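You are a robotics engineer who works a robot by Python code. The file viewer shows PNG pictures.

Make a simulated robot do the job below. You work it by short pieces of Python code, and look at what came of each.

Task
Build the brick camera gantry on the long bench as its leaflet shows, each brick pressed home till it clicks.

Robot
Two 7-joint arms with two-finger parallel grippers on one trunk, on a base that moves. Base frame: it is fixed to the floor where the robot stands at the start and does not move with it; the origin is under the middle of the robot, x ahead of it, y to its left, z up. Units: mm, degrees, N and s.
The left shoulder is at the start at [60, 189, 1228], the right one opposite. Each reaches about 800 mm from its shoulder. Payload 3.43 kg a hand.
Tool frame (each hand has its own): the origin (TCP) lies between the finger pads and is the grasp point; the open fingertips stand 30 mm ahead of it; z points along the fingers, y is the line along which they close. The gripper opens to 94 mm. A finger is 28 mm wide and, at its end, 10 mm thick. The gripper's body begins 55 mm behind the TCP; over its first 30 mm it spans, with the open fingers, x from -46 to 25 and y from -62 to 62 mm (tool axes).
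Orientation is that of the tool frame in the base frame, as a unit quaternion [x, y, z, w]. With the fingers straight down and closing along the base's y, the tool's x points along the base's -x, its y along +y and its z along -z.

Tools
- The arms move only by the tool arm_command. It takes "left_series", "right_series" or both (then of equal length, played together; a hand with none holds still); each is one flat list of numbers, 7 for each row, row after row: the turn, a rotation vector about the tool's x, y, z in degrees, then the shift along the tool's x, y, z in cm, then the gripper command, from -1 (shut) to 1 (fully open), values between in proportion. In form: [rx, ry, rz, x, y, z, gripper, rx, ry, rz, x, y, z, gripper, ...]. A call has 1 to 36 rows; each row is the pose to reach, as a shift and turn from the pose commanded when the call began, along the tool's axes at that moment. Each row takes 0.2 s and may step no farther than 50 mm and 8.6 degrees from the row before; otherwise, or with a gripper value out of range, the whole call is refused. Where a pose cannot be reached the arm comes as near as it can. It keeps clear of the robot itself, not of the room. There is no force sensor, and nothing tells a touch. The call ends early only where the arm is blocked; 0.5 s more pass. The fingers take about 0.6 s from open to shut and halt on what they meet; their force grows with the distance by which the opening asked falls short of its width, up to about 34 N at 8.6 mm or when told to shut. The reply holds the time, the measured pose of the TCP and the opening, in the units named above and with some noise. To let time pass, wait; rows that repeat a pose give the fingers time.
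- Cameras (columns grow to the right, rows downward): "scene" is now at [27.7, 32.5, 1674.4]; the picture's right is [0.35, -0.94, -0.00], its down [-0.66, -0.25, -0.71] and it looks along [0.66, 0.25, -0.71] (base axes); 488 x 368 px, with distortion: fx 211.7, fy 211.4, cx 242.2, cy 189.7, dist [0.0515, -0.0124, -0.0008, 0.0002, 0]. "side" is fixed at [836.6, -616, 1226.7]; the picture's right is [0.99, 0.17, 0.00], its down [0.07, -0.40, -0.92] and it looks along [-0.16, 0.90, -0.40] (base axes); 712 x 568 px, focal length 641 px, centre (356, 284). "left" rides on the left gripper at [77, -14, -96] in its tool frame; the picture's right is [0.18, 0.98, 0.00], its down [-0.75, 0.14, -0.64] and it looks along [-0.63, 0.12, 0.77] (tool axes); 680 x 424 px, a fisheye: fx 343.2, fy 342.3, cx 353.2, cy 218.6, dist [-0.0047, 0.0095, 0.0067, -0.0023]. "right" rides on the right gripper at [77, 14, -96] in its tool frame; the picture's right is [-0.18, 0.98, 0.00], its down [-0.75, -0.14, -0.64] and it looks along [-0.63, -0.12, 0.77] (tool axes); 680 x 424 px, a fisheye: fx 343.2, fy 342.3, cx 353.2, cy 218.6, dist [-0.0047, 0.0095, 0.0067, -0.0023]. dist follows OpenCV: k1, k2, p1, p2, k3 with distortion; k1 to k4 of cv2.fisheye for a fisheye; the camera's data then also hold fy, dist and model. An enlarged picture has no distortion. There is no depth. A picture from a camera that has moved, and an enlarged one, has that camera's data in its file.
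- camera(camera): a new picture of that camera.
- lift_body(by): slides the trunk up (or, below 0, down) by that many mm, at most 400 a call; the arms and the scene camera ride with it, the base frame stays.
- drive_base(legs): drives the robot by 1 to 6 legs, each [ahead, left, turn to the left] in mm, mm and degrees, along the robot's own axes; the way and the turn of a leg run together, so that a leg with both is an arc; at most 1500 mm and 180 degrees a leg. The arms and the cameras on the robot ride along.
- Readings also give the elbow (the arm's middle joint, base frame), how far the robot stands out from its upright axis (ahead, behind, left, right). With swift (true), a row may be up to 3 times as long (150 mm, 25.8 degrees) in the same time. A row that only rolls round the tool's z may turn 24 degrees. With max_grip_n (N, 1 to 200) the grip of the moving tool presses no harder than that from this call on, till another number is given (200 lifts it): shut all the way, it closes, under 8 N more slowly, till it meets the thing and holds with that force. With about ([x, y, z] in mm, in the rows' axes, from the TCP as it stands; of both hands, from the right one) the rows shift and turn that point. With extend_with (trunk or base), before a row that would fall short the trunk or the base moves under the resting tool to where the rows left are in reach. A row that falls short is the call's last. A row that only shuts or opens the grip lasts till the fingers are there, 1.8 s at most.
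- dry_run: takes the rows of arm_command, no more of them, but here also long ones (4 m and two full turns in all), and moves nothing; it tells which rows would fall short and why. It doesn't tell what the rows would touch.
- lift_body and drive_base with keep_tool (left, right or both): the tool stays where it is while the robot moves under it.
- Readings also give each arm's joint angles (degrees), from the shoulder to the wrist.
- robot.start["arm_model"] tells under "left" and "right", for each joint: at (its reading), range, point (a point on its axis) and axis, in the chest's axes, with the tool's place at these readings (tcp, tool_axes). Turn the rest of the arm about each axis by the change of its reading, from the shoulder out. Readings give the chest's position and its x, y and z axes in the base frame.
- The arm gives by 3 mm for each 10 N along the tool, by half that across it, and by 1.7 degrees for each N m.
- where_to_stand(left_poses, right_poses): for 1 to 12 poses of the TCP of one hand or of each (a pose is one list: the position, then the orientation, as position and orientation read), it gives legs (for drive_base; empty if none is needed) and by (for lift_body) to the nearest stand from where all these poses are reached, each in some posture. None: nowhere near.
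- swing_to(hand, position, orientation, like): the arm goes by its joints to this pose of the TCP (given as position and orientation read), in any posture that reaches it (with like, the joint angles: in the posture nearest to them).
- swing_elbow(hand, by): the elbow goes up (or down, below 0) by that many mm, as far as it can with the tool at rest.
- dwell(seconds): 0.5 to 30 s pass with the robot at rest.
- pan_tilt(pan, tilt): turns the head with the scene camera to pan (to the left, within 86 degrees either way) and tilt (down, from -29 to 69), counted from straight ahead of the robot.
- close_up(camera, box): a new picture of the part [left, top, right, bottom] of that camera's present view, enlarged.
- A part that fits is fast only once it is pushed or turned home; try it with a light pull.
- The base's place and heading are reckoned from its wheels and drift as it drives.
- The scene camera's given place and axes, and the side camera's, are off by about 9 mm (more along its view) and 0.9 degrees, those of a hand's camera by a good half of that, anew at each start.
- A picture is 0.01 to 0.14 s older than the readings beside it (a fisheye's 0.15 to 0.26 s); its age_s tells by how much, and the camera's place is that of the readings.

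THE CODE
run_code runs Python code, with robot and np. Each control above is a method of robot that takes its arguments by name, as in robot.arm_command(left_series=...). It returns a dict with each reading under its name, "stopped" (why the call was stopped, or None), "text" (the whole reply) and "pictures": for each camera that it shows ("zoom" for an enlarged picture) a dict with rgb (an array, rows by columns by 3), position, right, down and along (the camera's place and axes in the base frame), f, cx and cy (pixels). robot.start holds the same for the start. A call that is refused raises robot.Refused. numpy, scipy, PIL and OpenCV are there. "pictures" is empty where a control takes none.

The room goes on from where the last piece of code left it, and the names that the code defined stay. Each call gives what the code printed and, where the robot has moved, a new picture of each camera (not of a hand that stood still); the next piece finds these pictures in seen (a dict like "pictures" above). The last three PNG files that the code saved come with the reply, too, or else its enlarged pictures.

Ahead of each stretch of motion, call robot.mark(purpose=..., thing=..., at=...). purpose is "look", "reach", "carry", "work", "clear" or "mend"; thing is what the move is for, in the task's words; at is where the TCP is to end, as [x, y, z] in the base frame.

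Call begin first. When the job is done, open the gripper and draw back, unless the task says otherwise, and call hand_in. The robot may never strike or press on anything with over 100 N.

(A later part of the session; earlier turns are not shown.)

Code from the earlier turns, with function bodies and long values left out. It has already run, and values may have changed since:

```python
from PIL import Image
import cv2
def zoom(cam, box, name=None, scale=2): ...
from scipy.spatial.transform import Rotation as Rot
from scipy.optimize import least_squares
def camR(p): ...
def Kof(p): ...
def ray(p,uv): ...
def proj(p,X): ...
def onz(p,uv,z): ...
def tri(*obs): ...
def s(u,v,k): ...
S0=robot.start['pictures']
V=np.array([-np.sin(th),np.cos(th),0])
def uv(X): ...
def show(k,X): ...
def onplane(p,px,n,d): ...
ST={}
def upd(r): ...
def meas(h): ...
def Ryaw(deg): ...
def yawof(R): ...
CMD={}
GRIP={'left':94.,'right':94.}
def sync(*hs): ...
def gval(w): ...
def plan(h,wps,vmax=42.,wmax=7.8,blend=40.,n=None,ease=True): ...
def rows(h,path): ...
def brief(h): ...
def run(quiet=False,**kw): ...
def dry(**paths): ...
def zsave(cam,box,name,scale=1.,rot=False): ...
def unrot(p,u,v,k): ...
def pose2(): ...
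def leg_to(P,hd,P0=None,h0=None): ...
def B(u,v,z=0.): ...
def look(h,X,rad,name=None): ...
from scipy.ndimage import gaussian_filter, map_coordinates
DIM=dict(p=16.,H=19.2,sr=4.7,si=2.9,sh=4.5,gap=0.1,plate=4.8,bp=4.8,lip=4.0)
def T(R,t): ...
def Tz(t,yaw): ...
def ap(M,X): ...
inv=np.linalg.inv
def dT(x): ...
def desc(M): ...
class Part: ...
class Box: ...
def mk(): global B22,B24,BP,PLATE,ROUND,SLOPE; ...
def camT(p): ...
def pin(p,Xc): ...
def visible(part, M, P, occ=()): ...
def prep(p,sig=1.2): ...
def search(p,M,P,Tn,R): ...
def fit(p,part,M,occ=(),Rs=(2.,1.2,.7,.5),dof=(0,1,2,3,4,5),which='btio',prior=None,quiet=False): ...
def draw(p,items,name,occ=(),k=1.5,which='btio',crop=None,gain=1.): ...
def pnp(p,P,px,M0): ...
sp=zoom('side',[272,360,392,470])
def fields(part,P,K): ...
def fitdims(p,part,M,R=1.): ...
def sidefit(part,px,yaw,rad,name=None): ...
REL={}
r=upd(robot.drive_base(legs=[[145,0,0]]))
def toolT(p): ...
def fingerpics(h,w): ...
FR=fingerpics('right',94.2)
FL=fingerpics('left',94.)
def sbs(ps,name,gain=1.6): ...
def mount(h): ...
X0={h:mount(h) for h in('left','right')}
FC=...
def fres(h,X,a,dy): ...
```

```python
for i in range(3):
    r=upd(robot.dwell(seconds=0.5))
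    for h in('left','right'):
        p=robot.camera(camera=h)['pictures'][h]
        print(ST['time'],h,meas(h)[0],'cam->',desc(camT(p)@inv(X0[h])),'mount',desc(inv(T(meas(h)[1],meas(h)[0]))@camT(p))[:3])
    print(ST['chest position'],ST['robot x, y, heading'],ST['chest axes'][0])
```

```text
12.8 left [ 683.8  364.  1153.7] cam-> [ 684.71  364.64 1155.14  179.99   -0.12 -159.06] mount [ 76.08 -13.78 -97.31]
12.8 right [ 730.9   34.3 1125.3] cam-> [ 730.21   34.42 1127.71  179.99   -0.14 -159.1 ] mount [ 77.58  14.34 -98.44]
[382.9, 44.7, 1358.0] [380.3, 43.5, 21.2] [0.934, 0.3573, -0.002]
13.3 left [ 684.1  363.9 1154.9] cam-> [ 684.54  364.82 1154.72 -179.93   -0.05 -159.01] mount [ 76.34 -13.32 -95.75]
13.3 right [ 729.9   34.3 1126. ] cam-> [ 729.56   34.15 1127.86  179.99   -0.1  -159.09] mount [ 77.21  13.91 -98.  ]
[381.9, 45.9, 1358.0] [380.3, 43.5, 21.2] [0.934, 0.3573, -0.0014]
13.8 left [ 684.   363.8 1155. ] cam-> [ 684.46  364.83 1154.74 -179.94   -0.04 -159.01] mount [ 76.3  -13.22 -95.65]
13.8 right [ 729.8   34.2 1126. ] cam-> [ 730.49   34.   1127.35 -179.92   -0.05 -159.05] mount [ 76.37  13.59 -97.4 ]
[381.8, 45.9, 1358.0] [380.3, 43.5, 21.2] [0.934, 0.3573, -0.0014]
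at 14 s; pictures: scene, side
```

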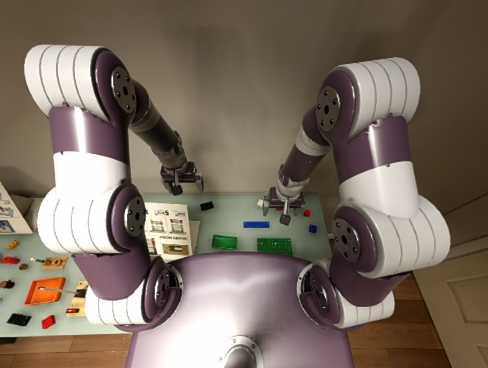

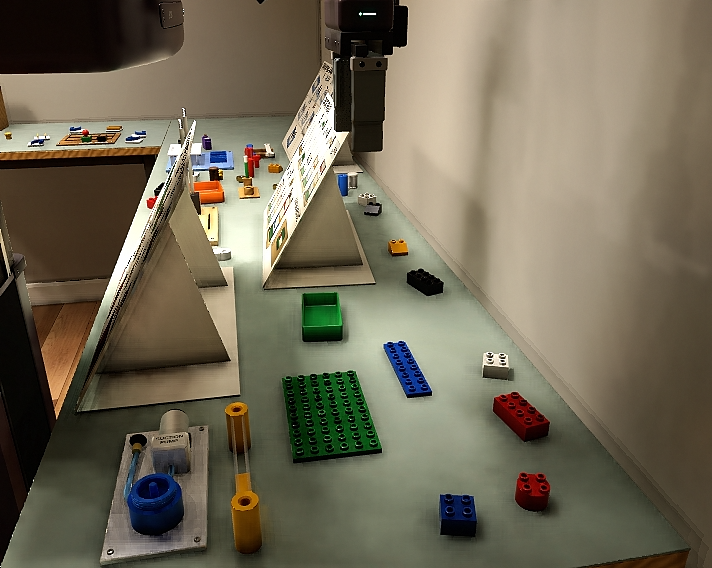

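```python
XC={}
for h in FC:
    o=least_squares(lambda z:np.r_[fres(h,X0[h]@dT(z),z[6],z[7])/.15,z[:3]/3,z[3:6]/.4,(z[6]-13.9)/.1],np.r_[np.zeros(6),13,0])
    XC[h]=X0[h]@dT(o.x);print(h,o.x,desc(XC[h]))
PART=dict(plate=PLATE,blue=B22,round=ROUND,red24=B24,whiteA=B22,bp=BP,blackA=B24,orangeA=SLOPE,blackB=B24,red22=B22,orangeB=SLOPE,whiteB=B22,bslope=SLOPE)
REL['plate']=np.eye(4)
def gripocc(h,w=None):
    w=(ST[h+'_width'] if w is None else w)/2;Mi=inv(XC[h])
    return [(Box([-15.5,w-1.5,-60],[15.5,w+12,31]),Mi),(Box([-15.5,-w-12,-60],[15.5,-w+1.5,31]),Mi),
            (Box([-17,w-3,-60],[17,w+20,8]),Mi),(Box([-17,-w-20,-60],[17,-w+3,8]),Mi),(Box([-15.5,w-3.5,-60],[15.5,w,17]),Mi),(Box([-15.5,-w,-60],[15.5,-w+3.5,17]),Mi),(Box([-46,-62,-85],[26,62,-53]),Mi)]
def visible(part,M,P,occ=()):
    Xc=ap(M,P);L=np.linalg.norm(Xc,axis=1);d=-Xc/L[:,None];ok=np.ones(len(P),bool)
    t=np.r_[np.arange(.3,8,.4),np.arange(8,60,1.5)]
    Y=Xc[:,None]+d[:,None]*t[None,:,None]
    ok&=~part.inside(ap(inv(M),Y)).any(1)
    for so,Mo in occ:
        Mi=inv(Mo);A=ap(Mi,Xc);Dd=d@Mi[:3,:3].T;Dd=np.where(abs(Dd)<1e-9,1e-9,Dd)
        if isinstance(so,Box): lo,hi=so.lo,so.hi
        else: lo,hi=np.array([-so.a,-so.b,0]),np.array([so.a,so.b,so.h+so.D['sh']])
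        t1=(lo-A)/Dd;t2=(hi-A)/Dd;ta=np.maximum(np.minimum(t1,t2).max(1),0);tb=np.minimum(np.maximum(t1,t2).min(1),L);hit=(tb>ta)&ok
        if isinstance(so,Box): ok&=~hit
        elif hit.any():
            tt=ta[hit,None]+(tb-ta)[hit,None]*np.linspace(0,1,40)[None]
            ok[np.where(hit)[0][so.inside(A[hit,None]+Dd[hit,None]*tt[...,None],e=-.3).any(1)]]=False
    return ok
def fitscene(pics,items,M,occ=(),Rs=(3,2.,1.2,.7,.5),dof=(0,1,2,3,4,5),which='btiof',prior=None,quiet=False,others=()):
    """items: [(part, pose in scene frame)], M: scene frame in camera frame; others hide only"""
    dof=list(dof);Ms=M.copy();E=[pt.edges(which=which) for pt,_ in items]
    for R in Rs:
        S=[]
        for (pt,Q),(P,Tn,K) in zip(items,E):
            oc=list(occ)+[(a,M@b) for a,b in list(items)+list(others) if b is not Q];used=np.zeros(len(P),bool)
            for p in pics:
                Xc=ap(M@Q,P);x=pin(p,Xc);H,W=p['rgb'].shape[:2];m=(Xc[:,2]>20)&(x[:,0]>5)&(x[:,0]<W-5)&(x[:,1]>5)&(x[:,1]<H-5)&~used
                if m.sum()<10: continue
                used|=m;m[m]=visible(pt,M@Q,P[m],oc)
                if m.sum()>=10: S.append((p,ap(Q,P[m]),Tn[m]@Q[:3,:3].T,p['f']/Xc[m,2].mean()))
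        for it in range(2):
            Y=[search(p,M,P,Tn,max(2.,R*sc)) for p,P,Tn,sc in S]
            def f(z,wt=True):
                x=np.zeros(6);x[dof]=z;Mx=M@dT(x)
                r=np.concatenate([((pin(p,ap(Mx,P))-y)*n).sum(1)*(w if wt else 1)/sc for (p,P,Tn,sc),(y,n,w) in zip(S,Y)])
                return r
            def g(z):
                r=f(z);fs=max(.12,R*.25);r=np.sign(r)*fs*np.sqrt(np.log1p((r/fs)**2))
                if prior is None: return r
                x=np.zeros(6);x[dof]=z;return np.r_[r,desc(inv(Ms)@M@dT(x))*np.array(prior)]
            o=least_squares(g,np.full(len(dof),1e-4),diff_step=None,x_scale=1.);x=np.zeros(6);x[dof]=o.x;Mn=M@dT(x)
            res=f(o.x,False);M=Mn
    w=np.concatenate([y[2] for y in Y]);gd=w>.3;J=o.jac[:len(w)]
    info=J.T@J/.1**2*min(1,40/max(1,gd.sum()))
    if not quiet: print('  fit n',gd.sum(),'of',len(w),'med %.3f'%np.median(abs(res[gd])),'inl %.2f'%(abs(res[gd])<.25).mean(),'sd',np.sqrt(np.diag(np.linalg.pinv(info))))
    return M,dict(info=info,inl=(abs(res[gd])<.25).mean(),score=((abs(res)<.25)*w).mean())
def items_of(names): return [(PART[n],REL[n]) for n in names]
def toolM(h): p,R=meas(h);return T(R,p)
WP=Tz([701.3,-4.3,781.5],20.1)
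def inview(h,names,W=None):
    W=WP if W is None else W;p0=robot.camera(camera=h)['pictures'][h];C=toolM(h)@XC[h];o=[]
    for n in names:
        pt=PART[n];Q=W@REL[n];Xc=ap(inv(C)@Q,[0,0,pt.h/2]);X=ap(camT(p0),Xc);c=proj(p0,X)[0];rad=np.hypot(pt.a,pt.b)+12;k=343*rad/np.linalg.norm(Xc)
        if Xc[2]>30 and -k*.4<c[0]<680+k*.4 and -k*.4<c[1]<300: o.append((n,look(h,X,rad)))
    return o
def coarse(pics,items,M,rng=12,occ=(),step=2.,yaws=(0,)):
    """grid search of a shift in the scene's plane on edge strength"""
    best=(-1,M);S=[]
    for pt,Q in items:
        P,Tn,K=pt.edges(which='bto',step=3,nc=10);m=visible(pt,M@Q,P,occ);S.append((ap(Q,P[m]),Tn[m]@Q[:3,:3].T))
    P=np.vstack([a for a,b in S]);Tn=np.vstack([b for a,b in S]);c=P.mean(0)*[1,1,0];G=[]
    for p in pics:
        sg=max(1,step*.35*p['f']/ap(M,c)[2]);im=np.sqrt(p['rgb'].astype(float)+6)*16
        G.append([[gaussian_filter(im[...,k],sg,order=o)*sg for k in range(3)] for o in((0,1),(1,0))])
    for ya in yaws:
      for dx in np.arange(-rng,rng+.1,step):
        for dy in np.arange(-rng,rng+.1,step):
            Mx=M@Tz(c+[dx,dy,0],ya)@Tz(-c,0);sc=0
            for p,(gx,gy) in zip(pics,G):
                x=pin(p,ap(Mx,P));t=pin(p,ap(Mx,P+.05*Tn))-x;t/=np.linalg.norm(t,axis=1)[:,None]+1e-12;H,W=gx[0].shape
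                m=(x[:,0]>0)&(x[:,0]<W-1)&(x[:,1]>0)&(x[:,1]<H-1);i=x[m].round().astype(int);t=t[m]
                sc+=np.sqrt(np.sqrt(sum((gx[k][i[:,1],i[:,0]]*t[:,1]-gy[k][i[:,1],i[:,0]]*t[:,0])**2 for k in range(3)))).sum()
            if sc>best[0]:best=(sc,Mx)
    return best[1]
OBS=[]
def localize(h,names,rng=0,rec=True,extra=(),name=None,**kw):
    v=inview(h,names);ns=[n for n,p in v];pics=[p for n,p in v];C=toolM(h)@XC[h];M=inv(C)@WP;oc=gripocc(h)+list(extra)
    if rng: M=coarse(pics,items_of(ns),M,rng,oc)
    M,m=fitscene(pics,items_of(ns),M,oc,**kw);W=C@M
    print(h,ns,'plate in base',desc(W))
    if rec: OBS.append(dict(h=h,stand=STAND,M=M,info=m['info'],tool=toolM(h),toolc=camT(pics[0])@inv(X0[h]),pics=v))
    if name: draw(pics[0],[(a,M@b) for a,b in items_of(ns)],name,oc)
    return M,v
STAND=1
near=['plate','bp','round','blue','red24','whiteA']
M,v=localize('right',near,rng=10,name='a.png')
for n,p in v[1:]:
    Mo,_=fitscene([p],[(PART[n],np.eye(4))],M@REL[n],gripocc('right'),dof=(0,1,5),quiet=True);print(n,desc(inv(M)@Mo)-desc(REL[n]))
M,v=localize('left',near,rng=10,name='b.png')
```

```text
right [ 4.27 -1.08  1.81  0.19  0.1  -0.33 13.92  1.07] [ 75.89  18.13 -93.92 -39.74  -0.14 100.25]
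left [ 0.38 -0.99  1.26  0.13 -0.1   0.07 13.92  1.41] [ 77.02 -13.62 -94.4  -39.8   -0.03  79.56]
  fit n 7401 of 7589 med 0.159 inl 0.70 sd [0.05 0.05 0.26 0.06 0.08 0.02]
right ['plate', 'bp', 'round', 'blue', 'red24', 'whiteA'] plate in base [700.59   0.05 778.95  -0.01   0.01  20.58]
bp [ 0.03 -0.05  0.   -0.    0.   -0.06]
round [-0.06  0.01  0.   -0.    0.   -0.03]
blue [-0.12 -0.15  0.   -0.    0.   -0.11]
red24 [0.02 0.1  0.   0.   0.   0.03]
whiteA [ 0.03  0.2   0.   -0.    0.   -0.16]
  fit n 3593 of 3754 med 0.095 inl 0.80 sd [0.07 0.18 0.34 0.04 0.06 0.01]
left ['bp', 'round', 'blue', 'red24', 'whiteA'] plate in base [702.08   2.   782.7    0.09  -0.12  20.49]
at 14 s; pictures: a.png, b.png
```

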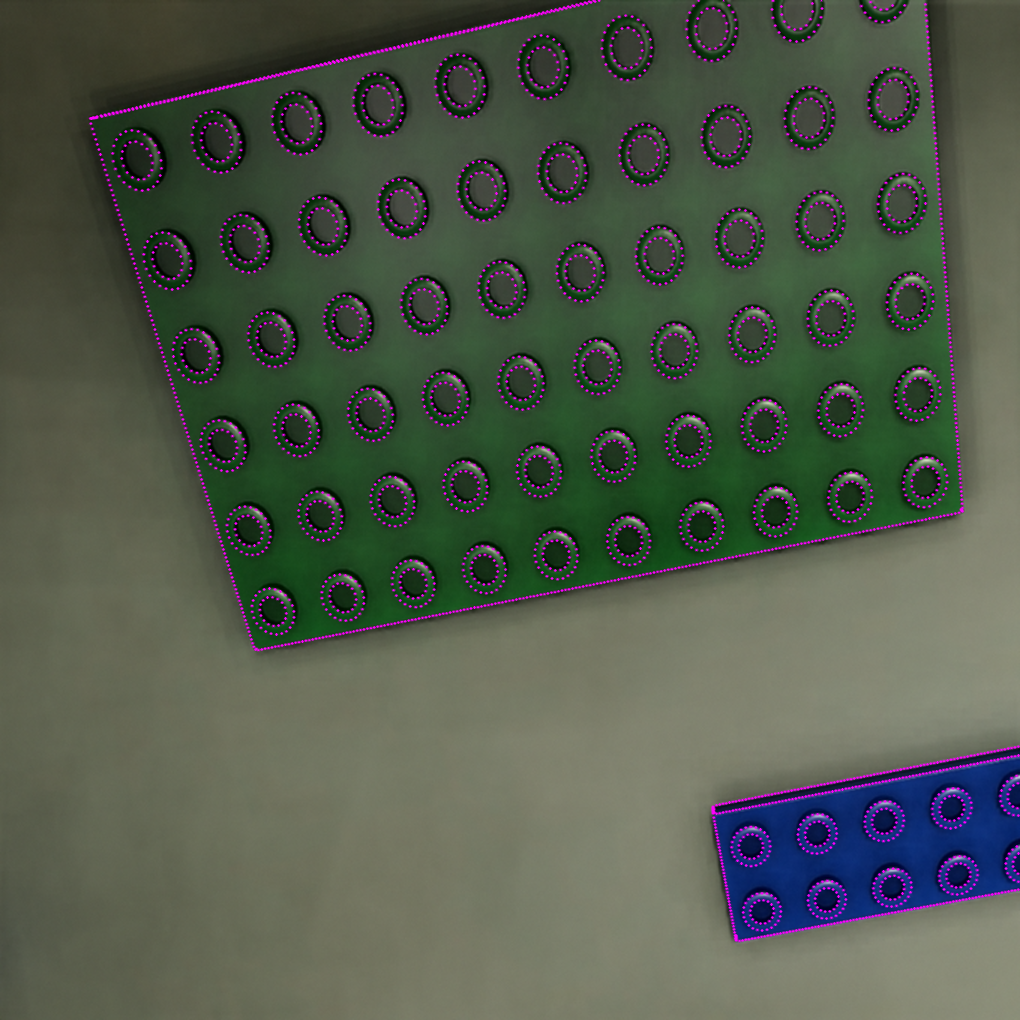

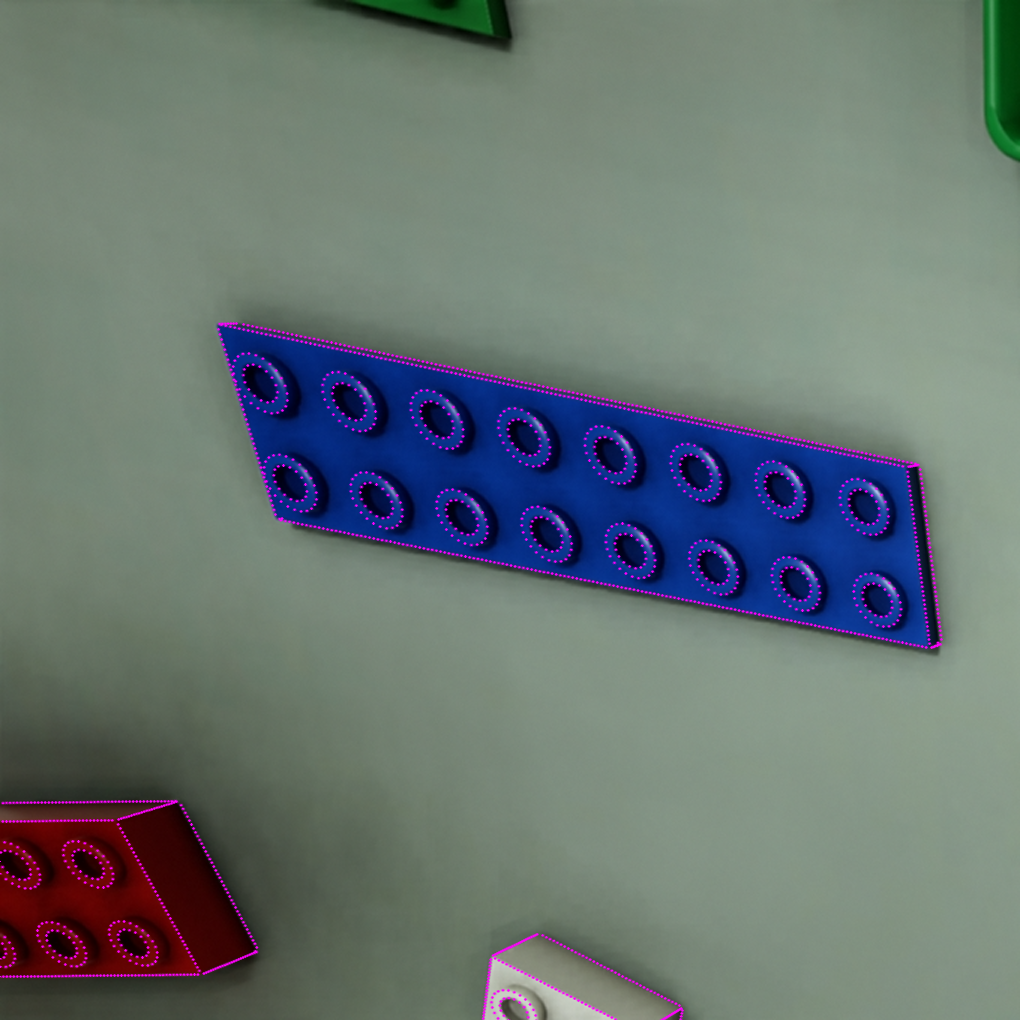

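```python
from scipy.spatial import cKDTree
WP=Tz([701,.5,780.5],20.55)
P2UV=Tz([656.3,-246.2,780.5],0)
def room(X): return ap(P2UV@inv(WP),X)
def unroom(X): return ap(WP@inv(P2UV),X)
pR=robot.camera(camera='right')['pictures']['right'];pL=robot.camera(camera='left')['pictures']['left']
print('wall',room(onz(pR,(350,205),781)),room(onz(FR[0],(600,427),781)),room(onz(FL[0],(100,208),781)),room(onz(FL[1],(100,188),781)))
print('disc leaflet top right',room(onz(pL,(384,86),1046)),'top',room(onz(pL,(668,197),1046)))
def quad(a,b,c,d,st=6):
    a,b,c,d=map(lambda x:np.array(x,float),(a,b,c,d));n=int(np.linalg.norm(b-a)/st)+2;m=int(np.linalg.norm(d-a)/st)+2
    s_,t_=np.meshgrid(np.linspace(0,1,n),np.linspace(0,1,m));s_=s_.ravel()[:,None];t_=t_.ravel()[:,None]
    return (a*(1-s_)+b*s_)*(1-t_)+(d*(1-s_)+c*s_)*t_
def leaflet(b0,b1,t0,t1):
    b0,b1,t0,t1=map(lambda x:np.array(x,float),(b0,b1,t0,t1));o=[quad(b0,b1,t1,t0)];bk=(t0-b0)*[1,1,0];bk*=190/np.linalg.norm(bk)
    for f in(.12,.88):
        b=b0+(b1-b0)*f;t=b+(t0-b0)*.7;o.append(quad(b,b+bk,t,t))
    return np.vstack(o)
OB=dict(gantry=leaflet((360,-185,781),(360,260,781),(514,-190,1052),(514,260,1052)),
 disc=leaflet((600,140,781),(625,570,781),(752,125,1050),(778,555,1050)),
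 arm=leaflet((728,880,781),(728,1330,781),(882,875,1052),(882,1330,1052)),
 wall=quad((940,-600,781),(940,1300,781),(940,1300,1700),(940,-600,1700),10),
 rods=np.array([(470,v,z) for v in(404,552) for z in range(781,1030,5)]),
 posts=np.array([(u,v,z) for u,v in[(552,-285),(555,-428),(685,674),(828,670),(600,890),(600,1029),(862,731),(628,983)] for z in range(781,832,5)]))
OBT={k:cKDTree(v) for k,v in OB.items()}
def boxpts(lo,hi,st=8): return np.array(np.meshgrid(*[np.linspace(a,b,int((b-a)/st)+2) for a,b in zip(lo,hi)])).reshape(3,-1).T
def handpts(h,w):
    sg=1 if h=='right' else -1;w=w/2
    return np.vstack([boxpts([-14,w,-55],[14,w+18,8]),boxpts([-14,-w-18,-55],[14,-w,8]),boxpts([-14,w,8],[14,w+11,30]),boxpts([-14,-w-11,8],[14,-w,30]),boxpts([-48,-62,-120],[27,62,-55],12),boxpts([60,sg*14-16,-115],[95,sg*14+16,-80]),boxpts([-40,-42,-245],[40,42,-120],14)])
def armik(h,p,R,S=None):
    if S is None:
        Cp=np.array(ST['chest position']);A=np.array(ST['chest axes']);S=Cp+57.8*A[0]+(188.3 if h=='left' else -189.3)*A[1]
    Wr=p-205*R.as_matrix()[:,2];d=Wr-S;r=np.hypot(d[0],d[1]);e=np.r_[d[:2]/r,0]
    for el in range(30,91,2):   # flattest possible forearm
        E=Wr+272.8*(-e*np.cos(np.radians(el))+np.array([0,0,np.sin(np.radians(el))]))
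        if np.linalg.norm(E-S)<=320: return S,E,Wr,np.linalg.norm(d)
    return S,S+(Wr-S)*.54,Wr,np.linalg.norm(d)
def check(h,path,S=None):
    best={};far=0;prev=(CMD[h][0],CMD[h][1],GRIP[h])
    for p,R,w in path:
        for f in(.5,1):
            q=prev[0]+(p-prev[0])*f;X=room(R.apply(handpts(h,w))+q);S_,E,Wr,d=armik(h,q,R,S);far=max(far,d);F=room(np.linspace(Wr,E,20))
            for k,t in OBT.items(): best[k]=min(best.get(k,999),t.query(X,distance_upper_bound=200)[0].min(),t.query(F)[0].min()-42)
        prev=(p,R,w)
    print(h,len(path),'rows; clearance',{k:round(v) for k,v in best.items() if v<120},'reach %.0f/594'%far)
    return min(best.values())
def RofT(M): return Rot.from_matrix(M[:3,:3])
def yawT(M): return np.degrees(np.arctan2(M[1,0],M[0,0]))
Q=WP@REL['round'];g=Q[:3,3]+[0,0,37.5];ya=yawT(Q);print(g,ya)
pl=plan('right',[(g+[-25,25,130],Ryaw(ya),60),(g+[0,0,40],Ryaw(ya),56)],blend=70)
check('right',pl);dry(right=pl)
```

```text
wall [ 953.22 -277.53  781.  ] [ 946.06 -384.71  781.  ] [ 949.01 -138.27  781.  ] [943.91 250.1  781.  ]
disc leaflet top right [ 752.15  116.99 1046.  ] top [ 770.09  428.46 1046.  ]
[ 927.54 -102.03  818.  ] 5.847329291353917
right 11 rows; clearance {'wall': 46} reach 517/594
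every row is in reach
at 14 s; pictures: scene, side
```

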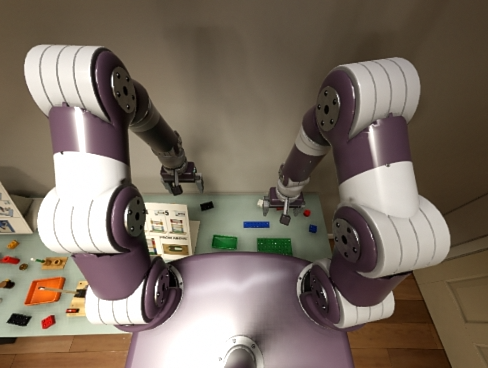

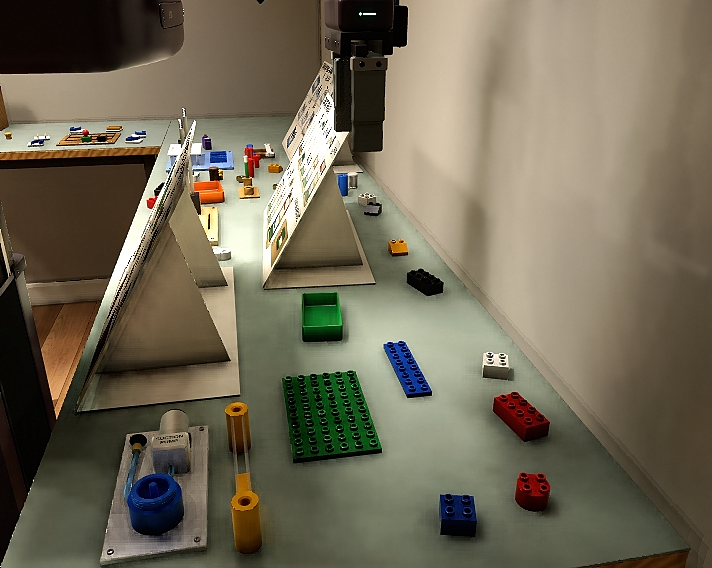

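```python
sync()
pl=plan('right',[(g+[-25,25,130],Ryaw(ya),60),(g+[0,0,40],Ryaw(ya),56)],blend=70)
robot.mark(purpose='reach',thing='red round brick',at=list(g))
r=run(right=pl)
M,v=localize('right',['round','blue','red24'],rng=4,name='a.png')
print('tool by camera place',desc(OBS[-1]['toolc']))
print('round in tool',desc(XC['right']@M@REL['round']))
sz=zoom('side',[470,330,610,530],'b.png',1.2)
```

```text
right pos [ 925.9 -102.5  858.4] yaw 5.96 w 56.0 | meas-cmd [-1.64 -0.47  0.4 ] rot [0.22 0.24 0.11] | q [20.0, 82.3, 19.6, 60.3, 0.5, 17.8, -5.6] chest z 1356.3 t 17.5
  fit n 1651 of 1681 med 0.072 inl 0.91 sd [0.06 0.09 0.5  0.08 0.13 0.02]
right ['round', 'blue', 'red24'] plate in base [700.59   1.84 780.77  -0.12   0.38  20.51]
tool by camera place [ 926.1  -102.6   860.77  179.76   -0.05 -174.09]
round in tool [  -1.62    1.21   78.4   179.55   -0.11 -179.85]
at 17 s; pictures: scene, right, side, a.png, b.png
```

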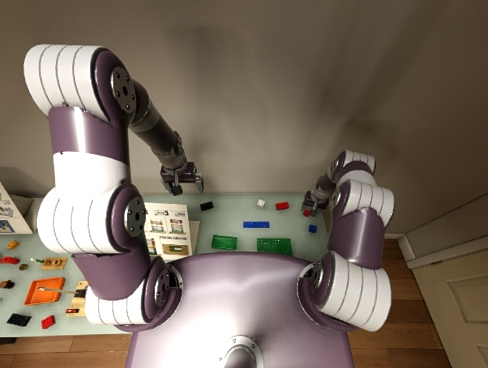

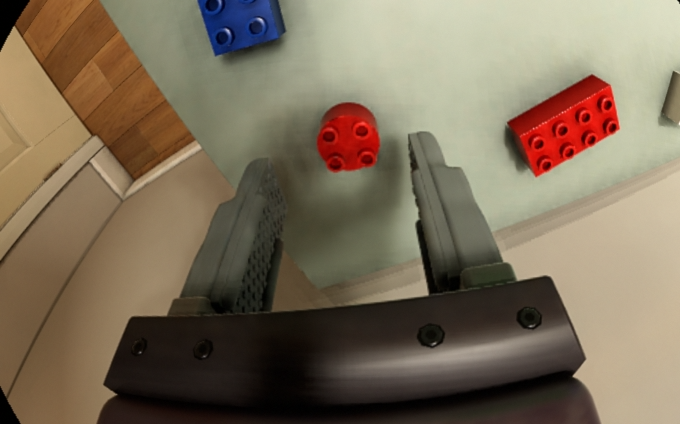

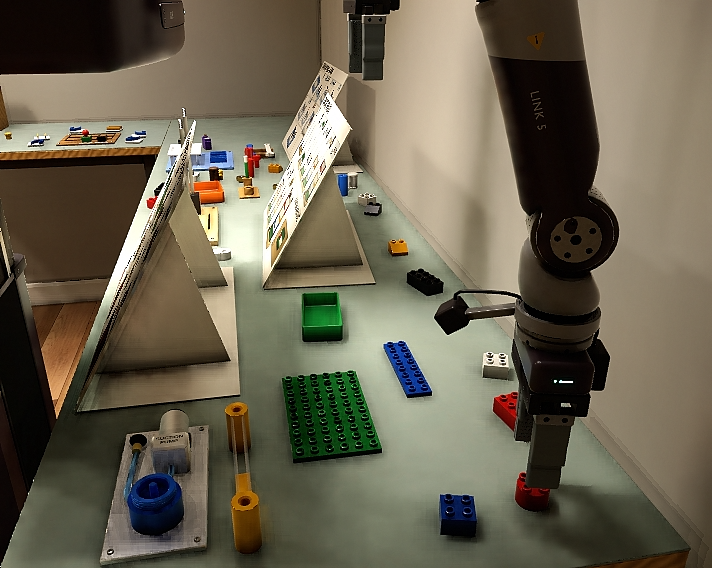

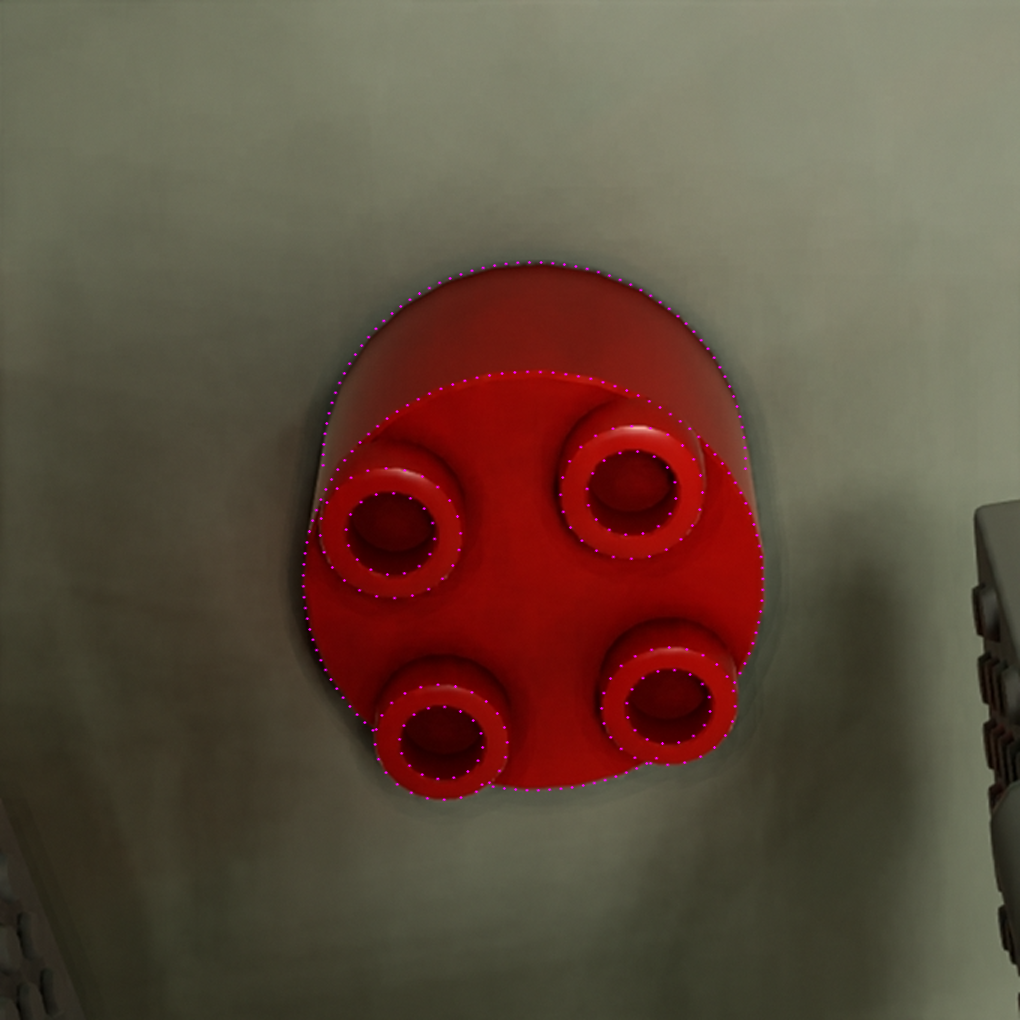

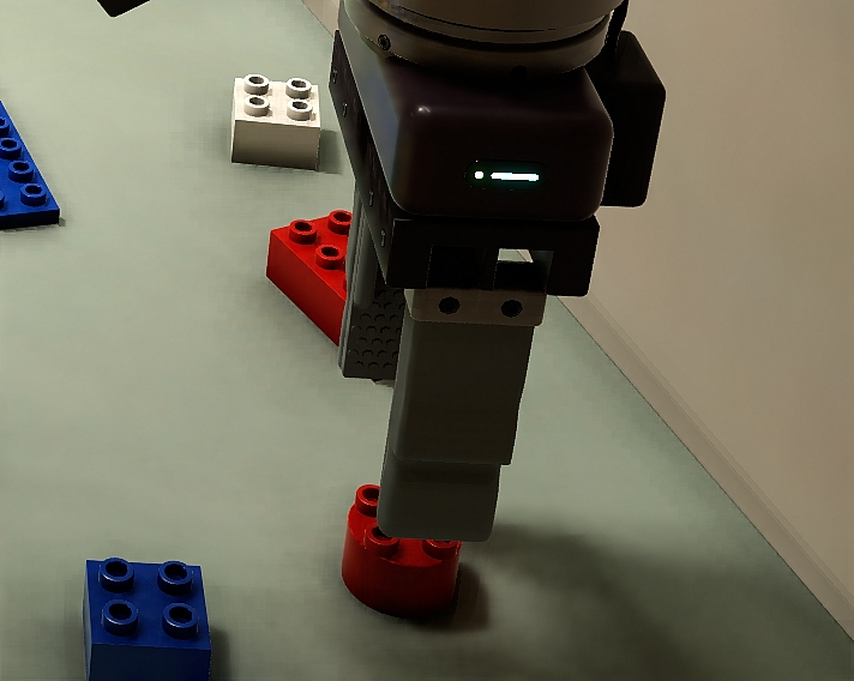

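```python
Tp=inv(XC['right']@M)   # tool in plate frame
print(desc(Tp))
def overlay_fingers(p,Tp,w,name,k=3,pad=30):
    Ms=sp['M']@Tp;im=cv2.resize(np.clip(255*(p['rgb']/255.)**(1/2.),0,255).astype(np.uint8),None,fx=k,fy=k,interpolation=cv2.INTER_CUBIC);A=[]
    for y in(-w/2-10,w/2+1):
        for a,b in[((-14,y,30),(14,y,30)),((-14,y,30),(-14,y,10)),((14,y,30),(14,y,10))]:
            x=(pin(p,ap(Ms,np.linspace(a,b,12)))+.5)*k-.5;A.append(x)
            for q in x: cv2.circle(im,(int(q[0]),int(q[1])),1,(255,0,255),-1)
    A=np.vstack(A);lo=np.maximum(A.min(0)-pad*k,0).astype(int);hi=(A.max(0)+pad*k).astype(int)
    Image.fromarray(im[lo[1]:hi[1],lo[0]:hi[0]]).save(name)
overlay_fingers(sz,Tp,56,'a.png');print('px/mm',3*sz['f']/(sp['M']@Tp)[2,3])
```

```text
[ 173.95 -176.85   78.39  179.55    0.12  165.45]
px/mm 9.19744038147816
at 17 s; pictures: a.png
```

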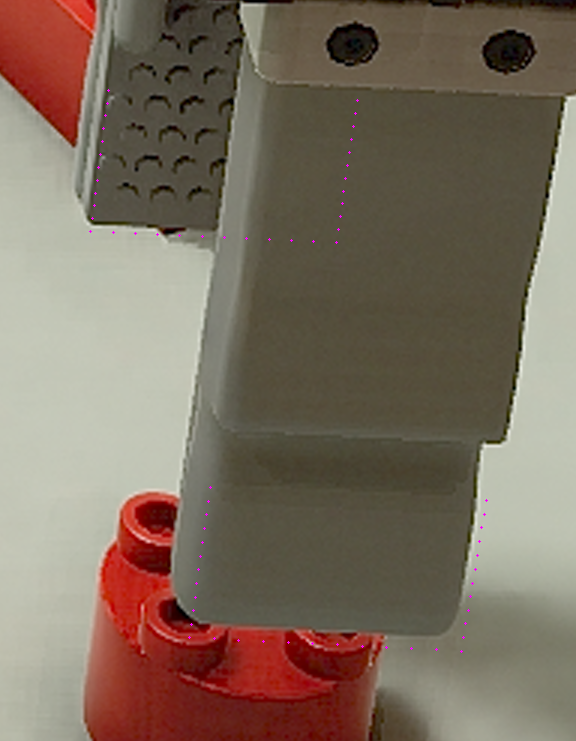

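```python
FLIP=np.diag([-1.,1,-1,1])
def cmdM(h): return T(CMD[h][1],CMD[h][0])
def wp(M,w=None,dz=0): return (M[:3,3]+[0,0,dz],RofT(M),w)
def level(M): return T(Ryaw(yawof(RofT(M))),M[:3,3])
def hold(path,n,w=None): p,R,g_=path[-1];return path+[(p,R,g_ if w is None else w)]*n
HELD={}
def grasp(h,Bt,name,gz=36.5,gx=0.,gy=0.,yaw=0.):
    """Bt: brick in tool frame as seen. tool is to stand gz above the brick's bottom, turned by yaw"""
    G=Tz([gx,gy,gz],yaw)@FLIP;Mt=level(cmdM(h)@Bt@G)
    pl=plan(h,[wp(Mt,None,14),wp(Mt)],vmax=22,blend=10)
    r=run(**{h:hold(hold(pl,1),1,0.)});HELD[h]=(name,inv(G));return r
H_=DIM['H'];Z0=DIM['plate']
GOAL=dict(round=Tz([-16,0,Z0],0))
robot.mark(purpose='reach',thing='red round brick',at=list(g))
grasp('right',XC['right']@M@REL['round'],'round')
assert 27<ST['right_width']<34
Mt=level(WP@GOAL['round']@inv(HELD['right'][1]))
robot.mark(purpose='carry',thing='red round brick',at=list(Mt[:3,3]))
pl=plan('right',[wp(cmdM('right'),None,55),wp(Mt,None,50),wp(Mt,None,11)],blend=40);check('right',pl)
r=run(right=pl)
```

```text
right pos [ 927.  -100.2  817.1] yaw 5.96 w 29.9 | meas-cmd [-2.07  0.17  1.  ] rot [-0.23  0.1   0.26] | q [19.5, 92.8, 16.2, 51.1, -0.9, 20.0, -3.8] chest z 1356.3 t 18.9
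right 10 rows; clearance {'gantry': 47, 'wall': 43, 'posts': 77} reach 535/594
right pos [682.6  -4.8 835.3] yaw 20.51 w 30.2 | meas-cmd [-3.42  0.32  1.  ] rot [-0.11 -0.02 -0.04] | q [-9.5, 73.6, 41.4, 88.0, 0.5, -23.0, 9.4] chest z 1357.5 t 21.4
at 21 s; pictures: scene, right, side
```

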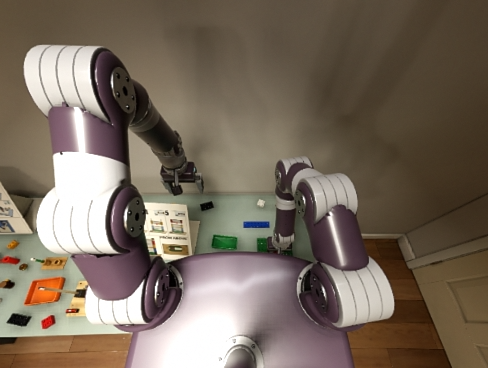

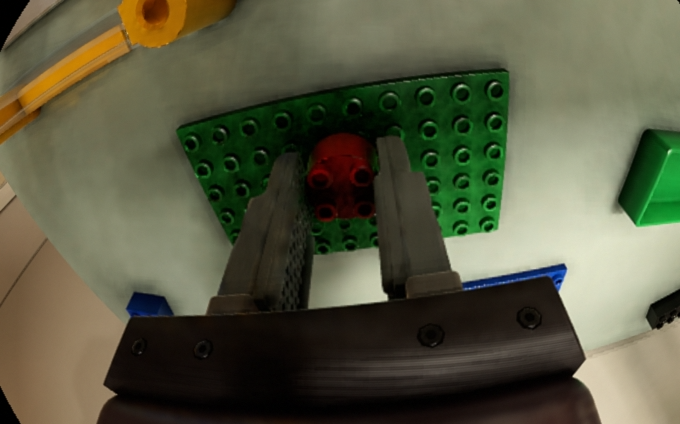

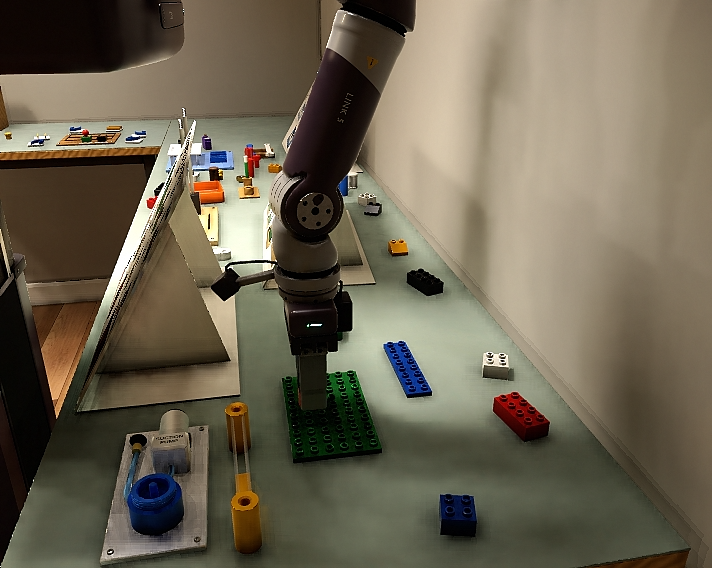

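```python
BUILT=['plate']
def measure_held(h,name=None,rng=0,Rs=(2,1.2,.7,.5),prior=(1.5,1.5,1.5,.5,.5,.5)):
    n,Bt=HELD[h];pt=PART[n];p0=robot.camera(camera=h)['pictures'][h];Mb=inv(XC[h])@Bt
    p=look(h,ap(camT(p0)@Mb,[0,0,pt.h*.6]),min(np.hypot(pt.a,pt.b)+6,62));oc=gripocc(h,ST[h+'_width']+2)
    if rng: Mb=coarse([p],[(pt,np.eye(4))],Mb,rng,oc,step=1)
    Mb,m=fitscene([p],[(pt,np.eye(4))],Mb,oc,Rs=Rs,prior=np.array(prior)*.3)
    HELD[h]=(n,XC[h]@Mb);print('  held',n,'in tool',desc(XC[h]@Mb@FLIP))
    if name: draw(p,[(pt,Mb)],name,oc,gain=1.8,k=1.2)
    return Mb,p
def measure_plate(h,name=None,rng=0,held=True,Mguess=None):
    p0=robot.camera(camera=h)['pictures'][h];M=inv(toolM(h)@XC[h])@WP if Mguess is None else Mguess
    oc=gripocc(h,ST[h+'_width']+2)
    if held and HELD.get(h): oc=oc+[(PART[HELD[h][0]],inv(XC[h])@HELD[h][1])]
    pics=[look(h,ap(camT(p0)@M,c),r_) for c,r_ in(((0,40,12),55),((0,-40,12),55),((0,0,10),100))]
    its=items_of(BUILT)
    if rng: M=coarse(pics[2:],its,M,rng,oc)
    M,m=fitscene(pics,its,M,oc,Rs=(2.5,1.5,.8,.5));print('  plate in base',desc(toolM(h)@XC[h]@M))
    OBS.append(dict(h=h,stand=STAND,M=M,info=m['info'],tool=toolM(h),toolc=camT(pics[0])@inv(X0[h])))
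    if name: draw(pics[2],[(a,M@b) for a,b in its],name,oc,gain=1.6,k=1.5)
    return M,pics
def offset(h,names=(None,None),rng=0,**kw):
    Mb,p=measure_held(h,names[0],**kw);M,pics=measure_plate(h,names[1],rng)
    E=inv(GOAL[HELD[h][0]])@inv(M)@Mb;print('  OFFSET from goal',desc(E));return E,M,Mb
E,M,Mb=offset('right',('a.png','b.png'),rng=4)
print(desc(OBS[-1]['toolc']))
```

```text
fit n 288 of 289 med 0.056 inl 0.89 sd [0.14 0.09 0.22 0.23 0.19 0.21]
  held round in tool [-0.4   0.03 37.36  0.31 -0.39  5.12]
  fit n 2184 of 2246 med 0.046 inl 0.95 sd [0.05 0.03 0.07 0.08 0.1  0.04]
  plate in base [699.09   1.27 779.71  -0.21   0.2   20.45]
  OFFSET from goal [-1.25 -0.03 11.87 -0.2  -0.56 -5.07]
[ 683.71   -4.12  836.5  -179.76   -0.05 -159.55]
at 21 s; pictures: a.png, b.png
```

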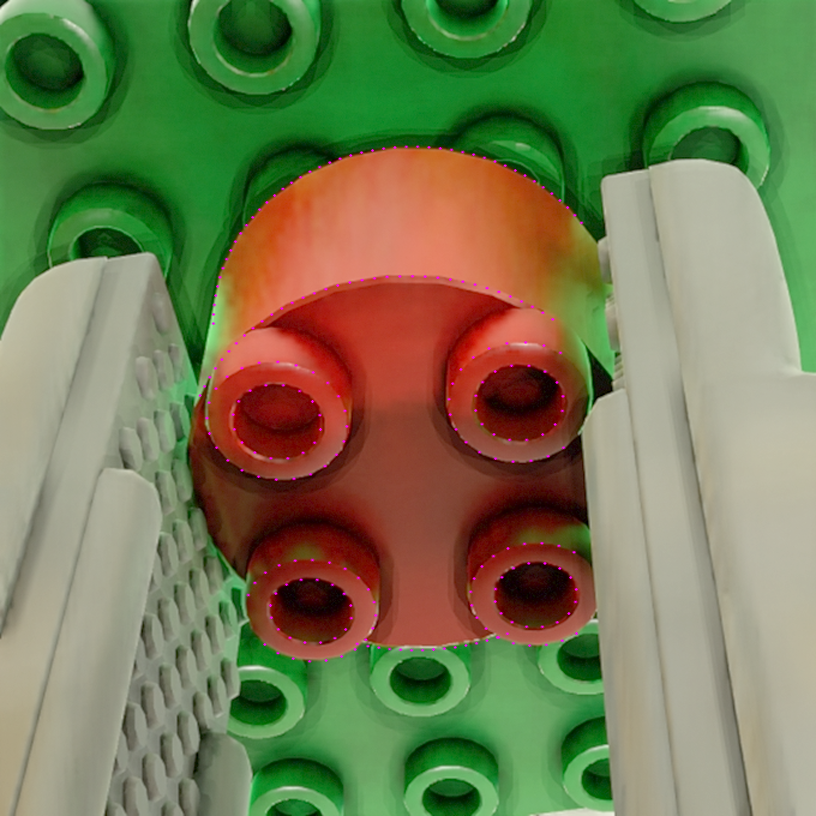

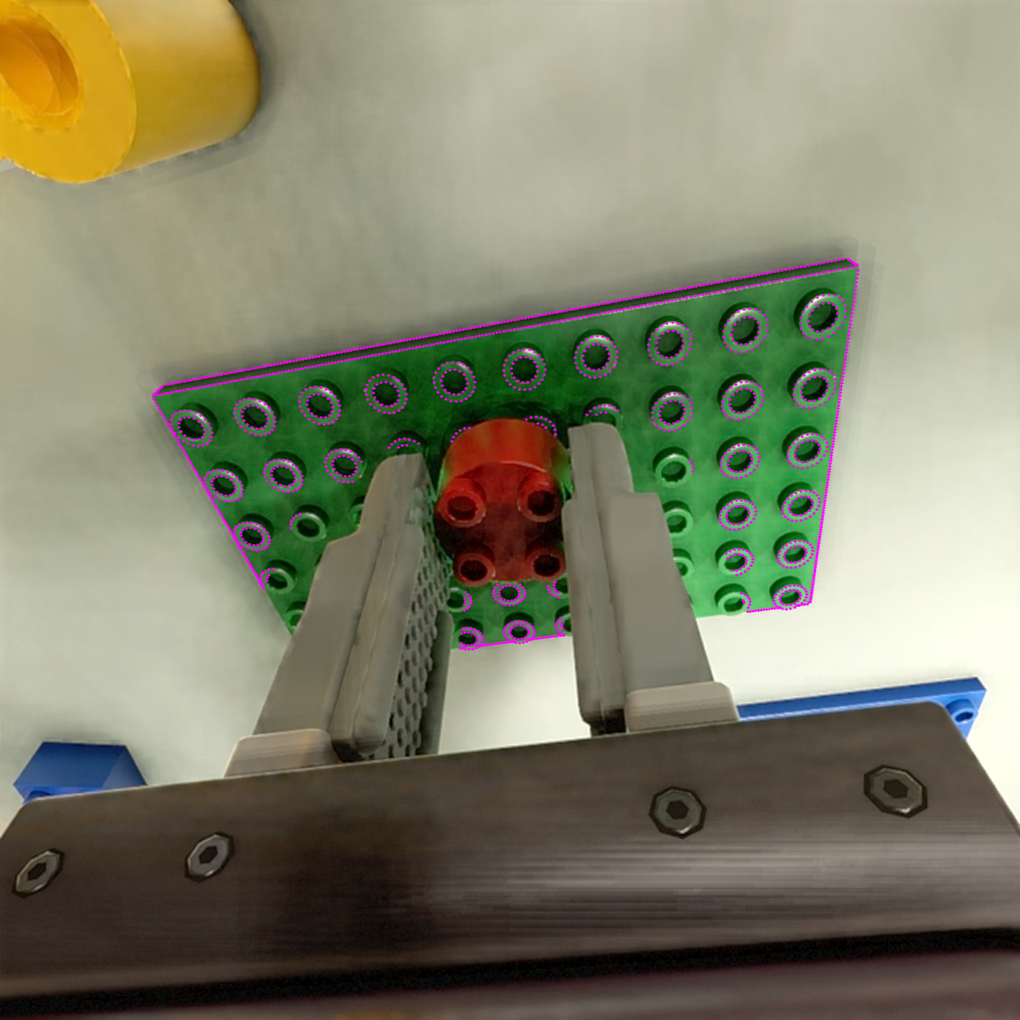

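```python
def target(h,E,dz,tilt=1.):
    Bt=HELD[h][1];d=desc(E);F=T(Rot.from_euler('xyz',[d[3]*(1-tilt),d[4]*(1-tilt),0],degrees=True),[0,0,dz])
    return cmdM(h)@Bt@inv(E)@F@inv(Bt)
Mt=target('right',E,5.3,.6)
r=run(right=plan('right',[wp(Mt)],n=3))
E,M,Mb=offset('right')
print(desc(OBS[-1]['toolc']))
```

```text
right pos [685.9  -4.7 830.2] yaw 25.65 w 30.2 | meas-cmd [-1.52  0.    2.47] rot [ 0.17 -0.1   0.03] | q [-8.8, 74.9, 41.0, 86.6, -0.8, -22.4, 4.8] chest z 1357.4 t 22.6
  fit n 286 of 286 med 0.050 inl 0.89 sd [0.13 0.09 0.21 0.22 0.18 0.21]
  held round in tool [-0.51 -0.03 37.62  0.33 -0.29  5.59]
  fit n 2182 of 2248 med 0.042 inl 0.96 sd [0.04 0.03 0.06 0.07 0.09 0.04]
  plate in base [701.1    1.11 780.28  -0.29   0.21  20.47]
  OFFSET from goal [ 0.07 -0.    5.94  0.22 -0.31 -0.41]
[ 684.47   -3.61  830.77  179.73   -0.2  -154.34]
at 23 s; pictures: scene, right, side, 147_zoom.png, 149_zoom.png, 151_zoom.png
```

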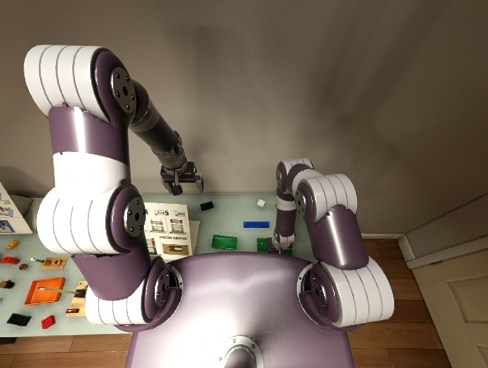

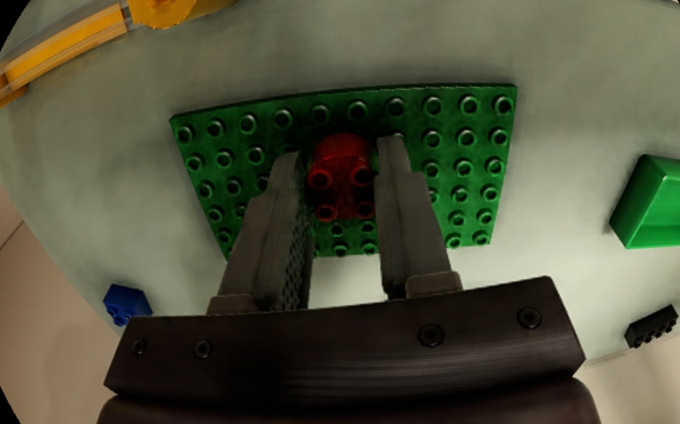

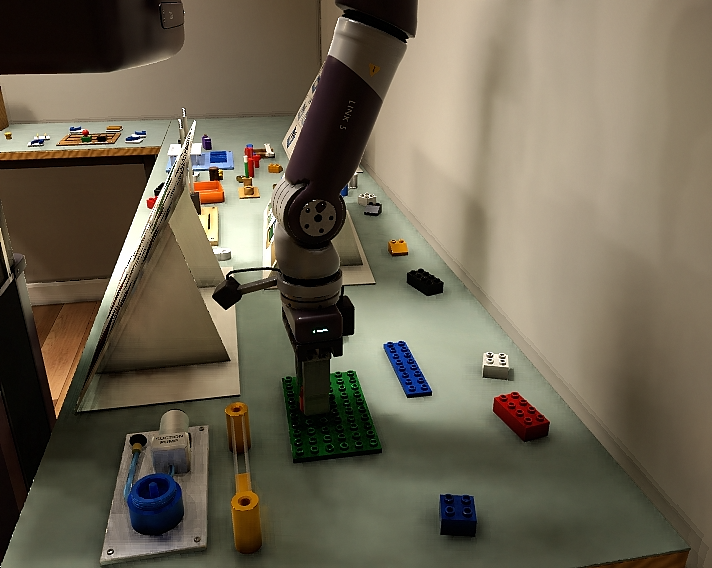

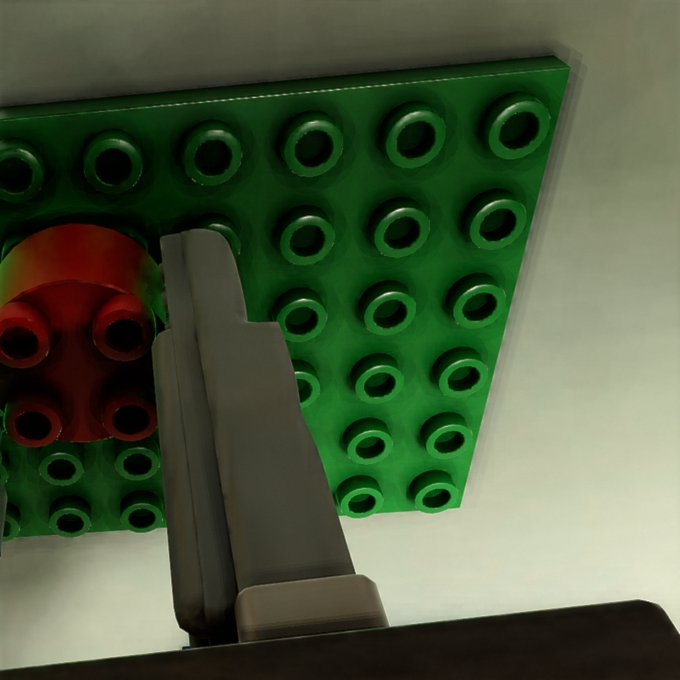

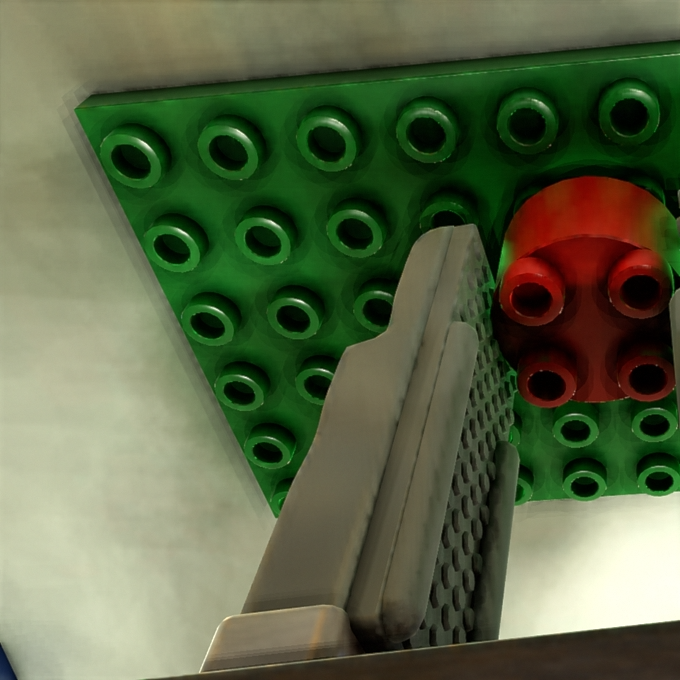

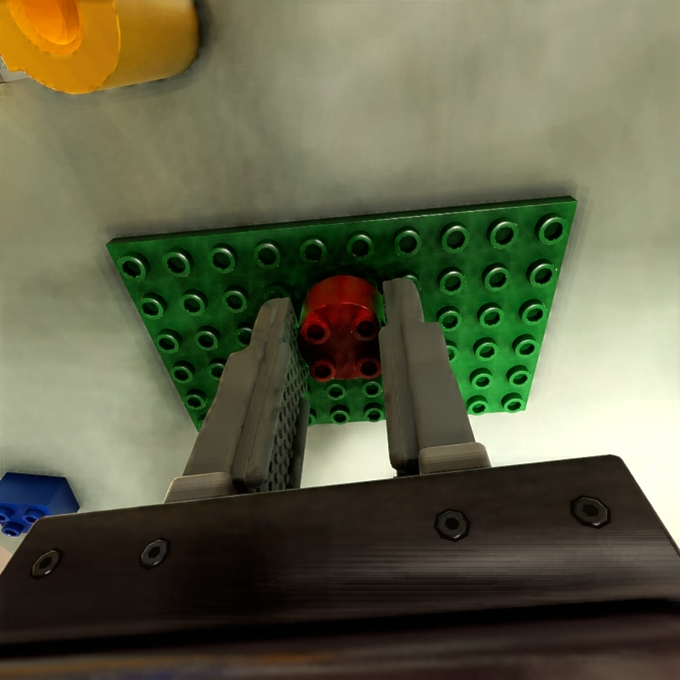

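```python
robot.mark(purpose='work',thing='red round brick',at=list((WP@GOAL['round']@inv(HELD['right'][1]))[:3,3]))
Mseat=target('right',E,0,.5)
pl=plan('right',[wp(Mseat,None,3),wp(Mseat,None,-6)],vmax=3.5,blend=1,ease=False)
r=run(right=pl)
E,M,Mb=offset('right',('a.png',None))
print(desc(OBS[-1]['toolc']))
```

```text
right pos [686.6  -5.5 824.8] yaw 26.13 w 30.2 | meas-cmd [-0.81 -0.82  9.01] rot [-0.09  0.05  0.1 ] | q [-8.8, 76.4, 40.4, 85.0, -0.2, -21.2, 3.8] chest z 1357.8 t 23.7
  fit n 286 of 287 med 0.053 inl 0.86 sd [0.14 0.09 0.22 0.24 0.19 0.2 ]
  held round in tool [-0.62 -0.01 37.55  0.35 -0.59  5.61]
  fit n 2167 of 2216 med 0.043 inl 0.96 sd [0.04 0.03 0.06 0.07 0.09 0.04]
  plate in base [701.52   0.07 780.9   -0.35   0.26  20.47]
  OFFSET from goal [ 0.29 -0.01 -0.03 -0.05 -0.27  0.04]
[ 685.99   -4.02  824.92  179.92   -0.57 -153.92]
at 24 s; pictures: scene, right, side, a.png
```

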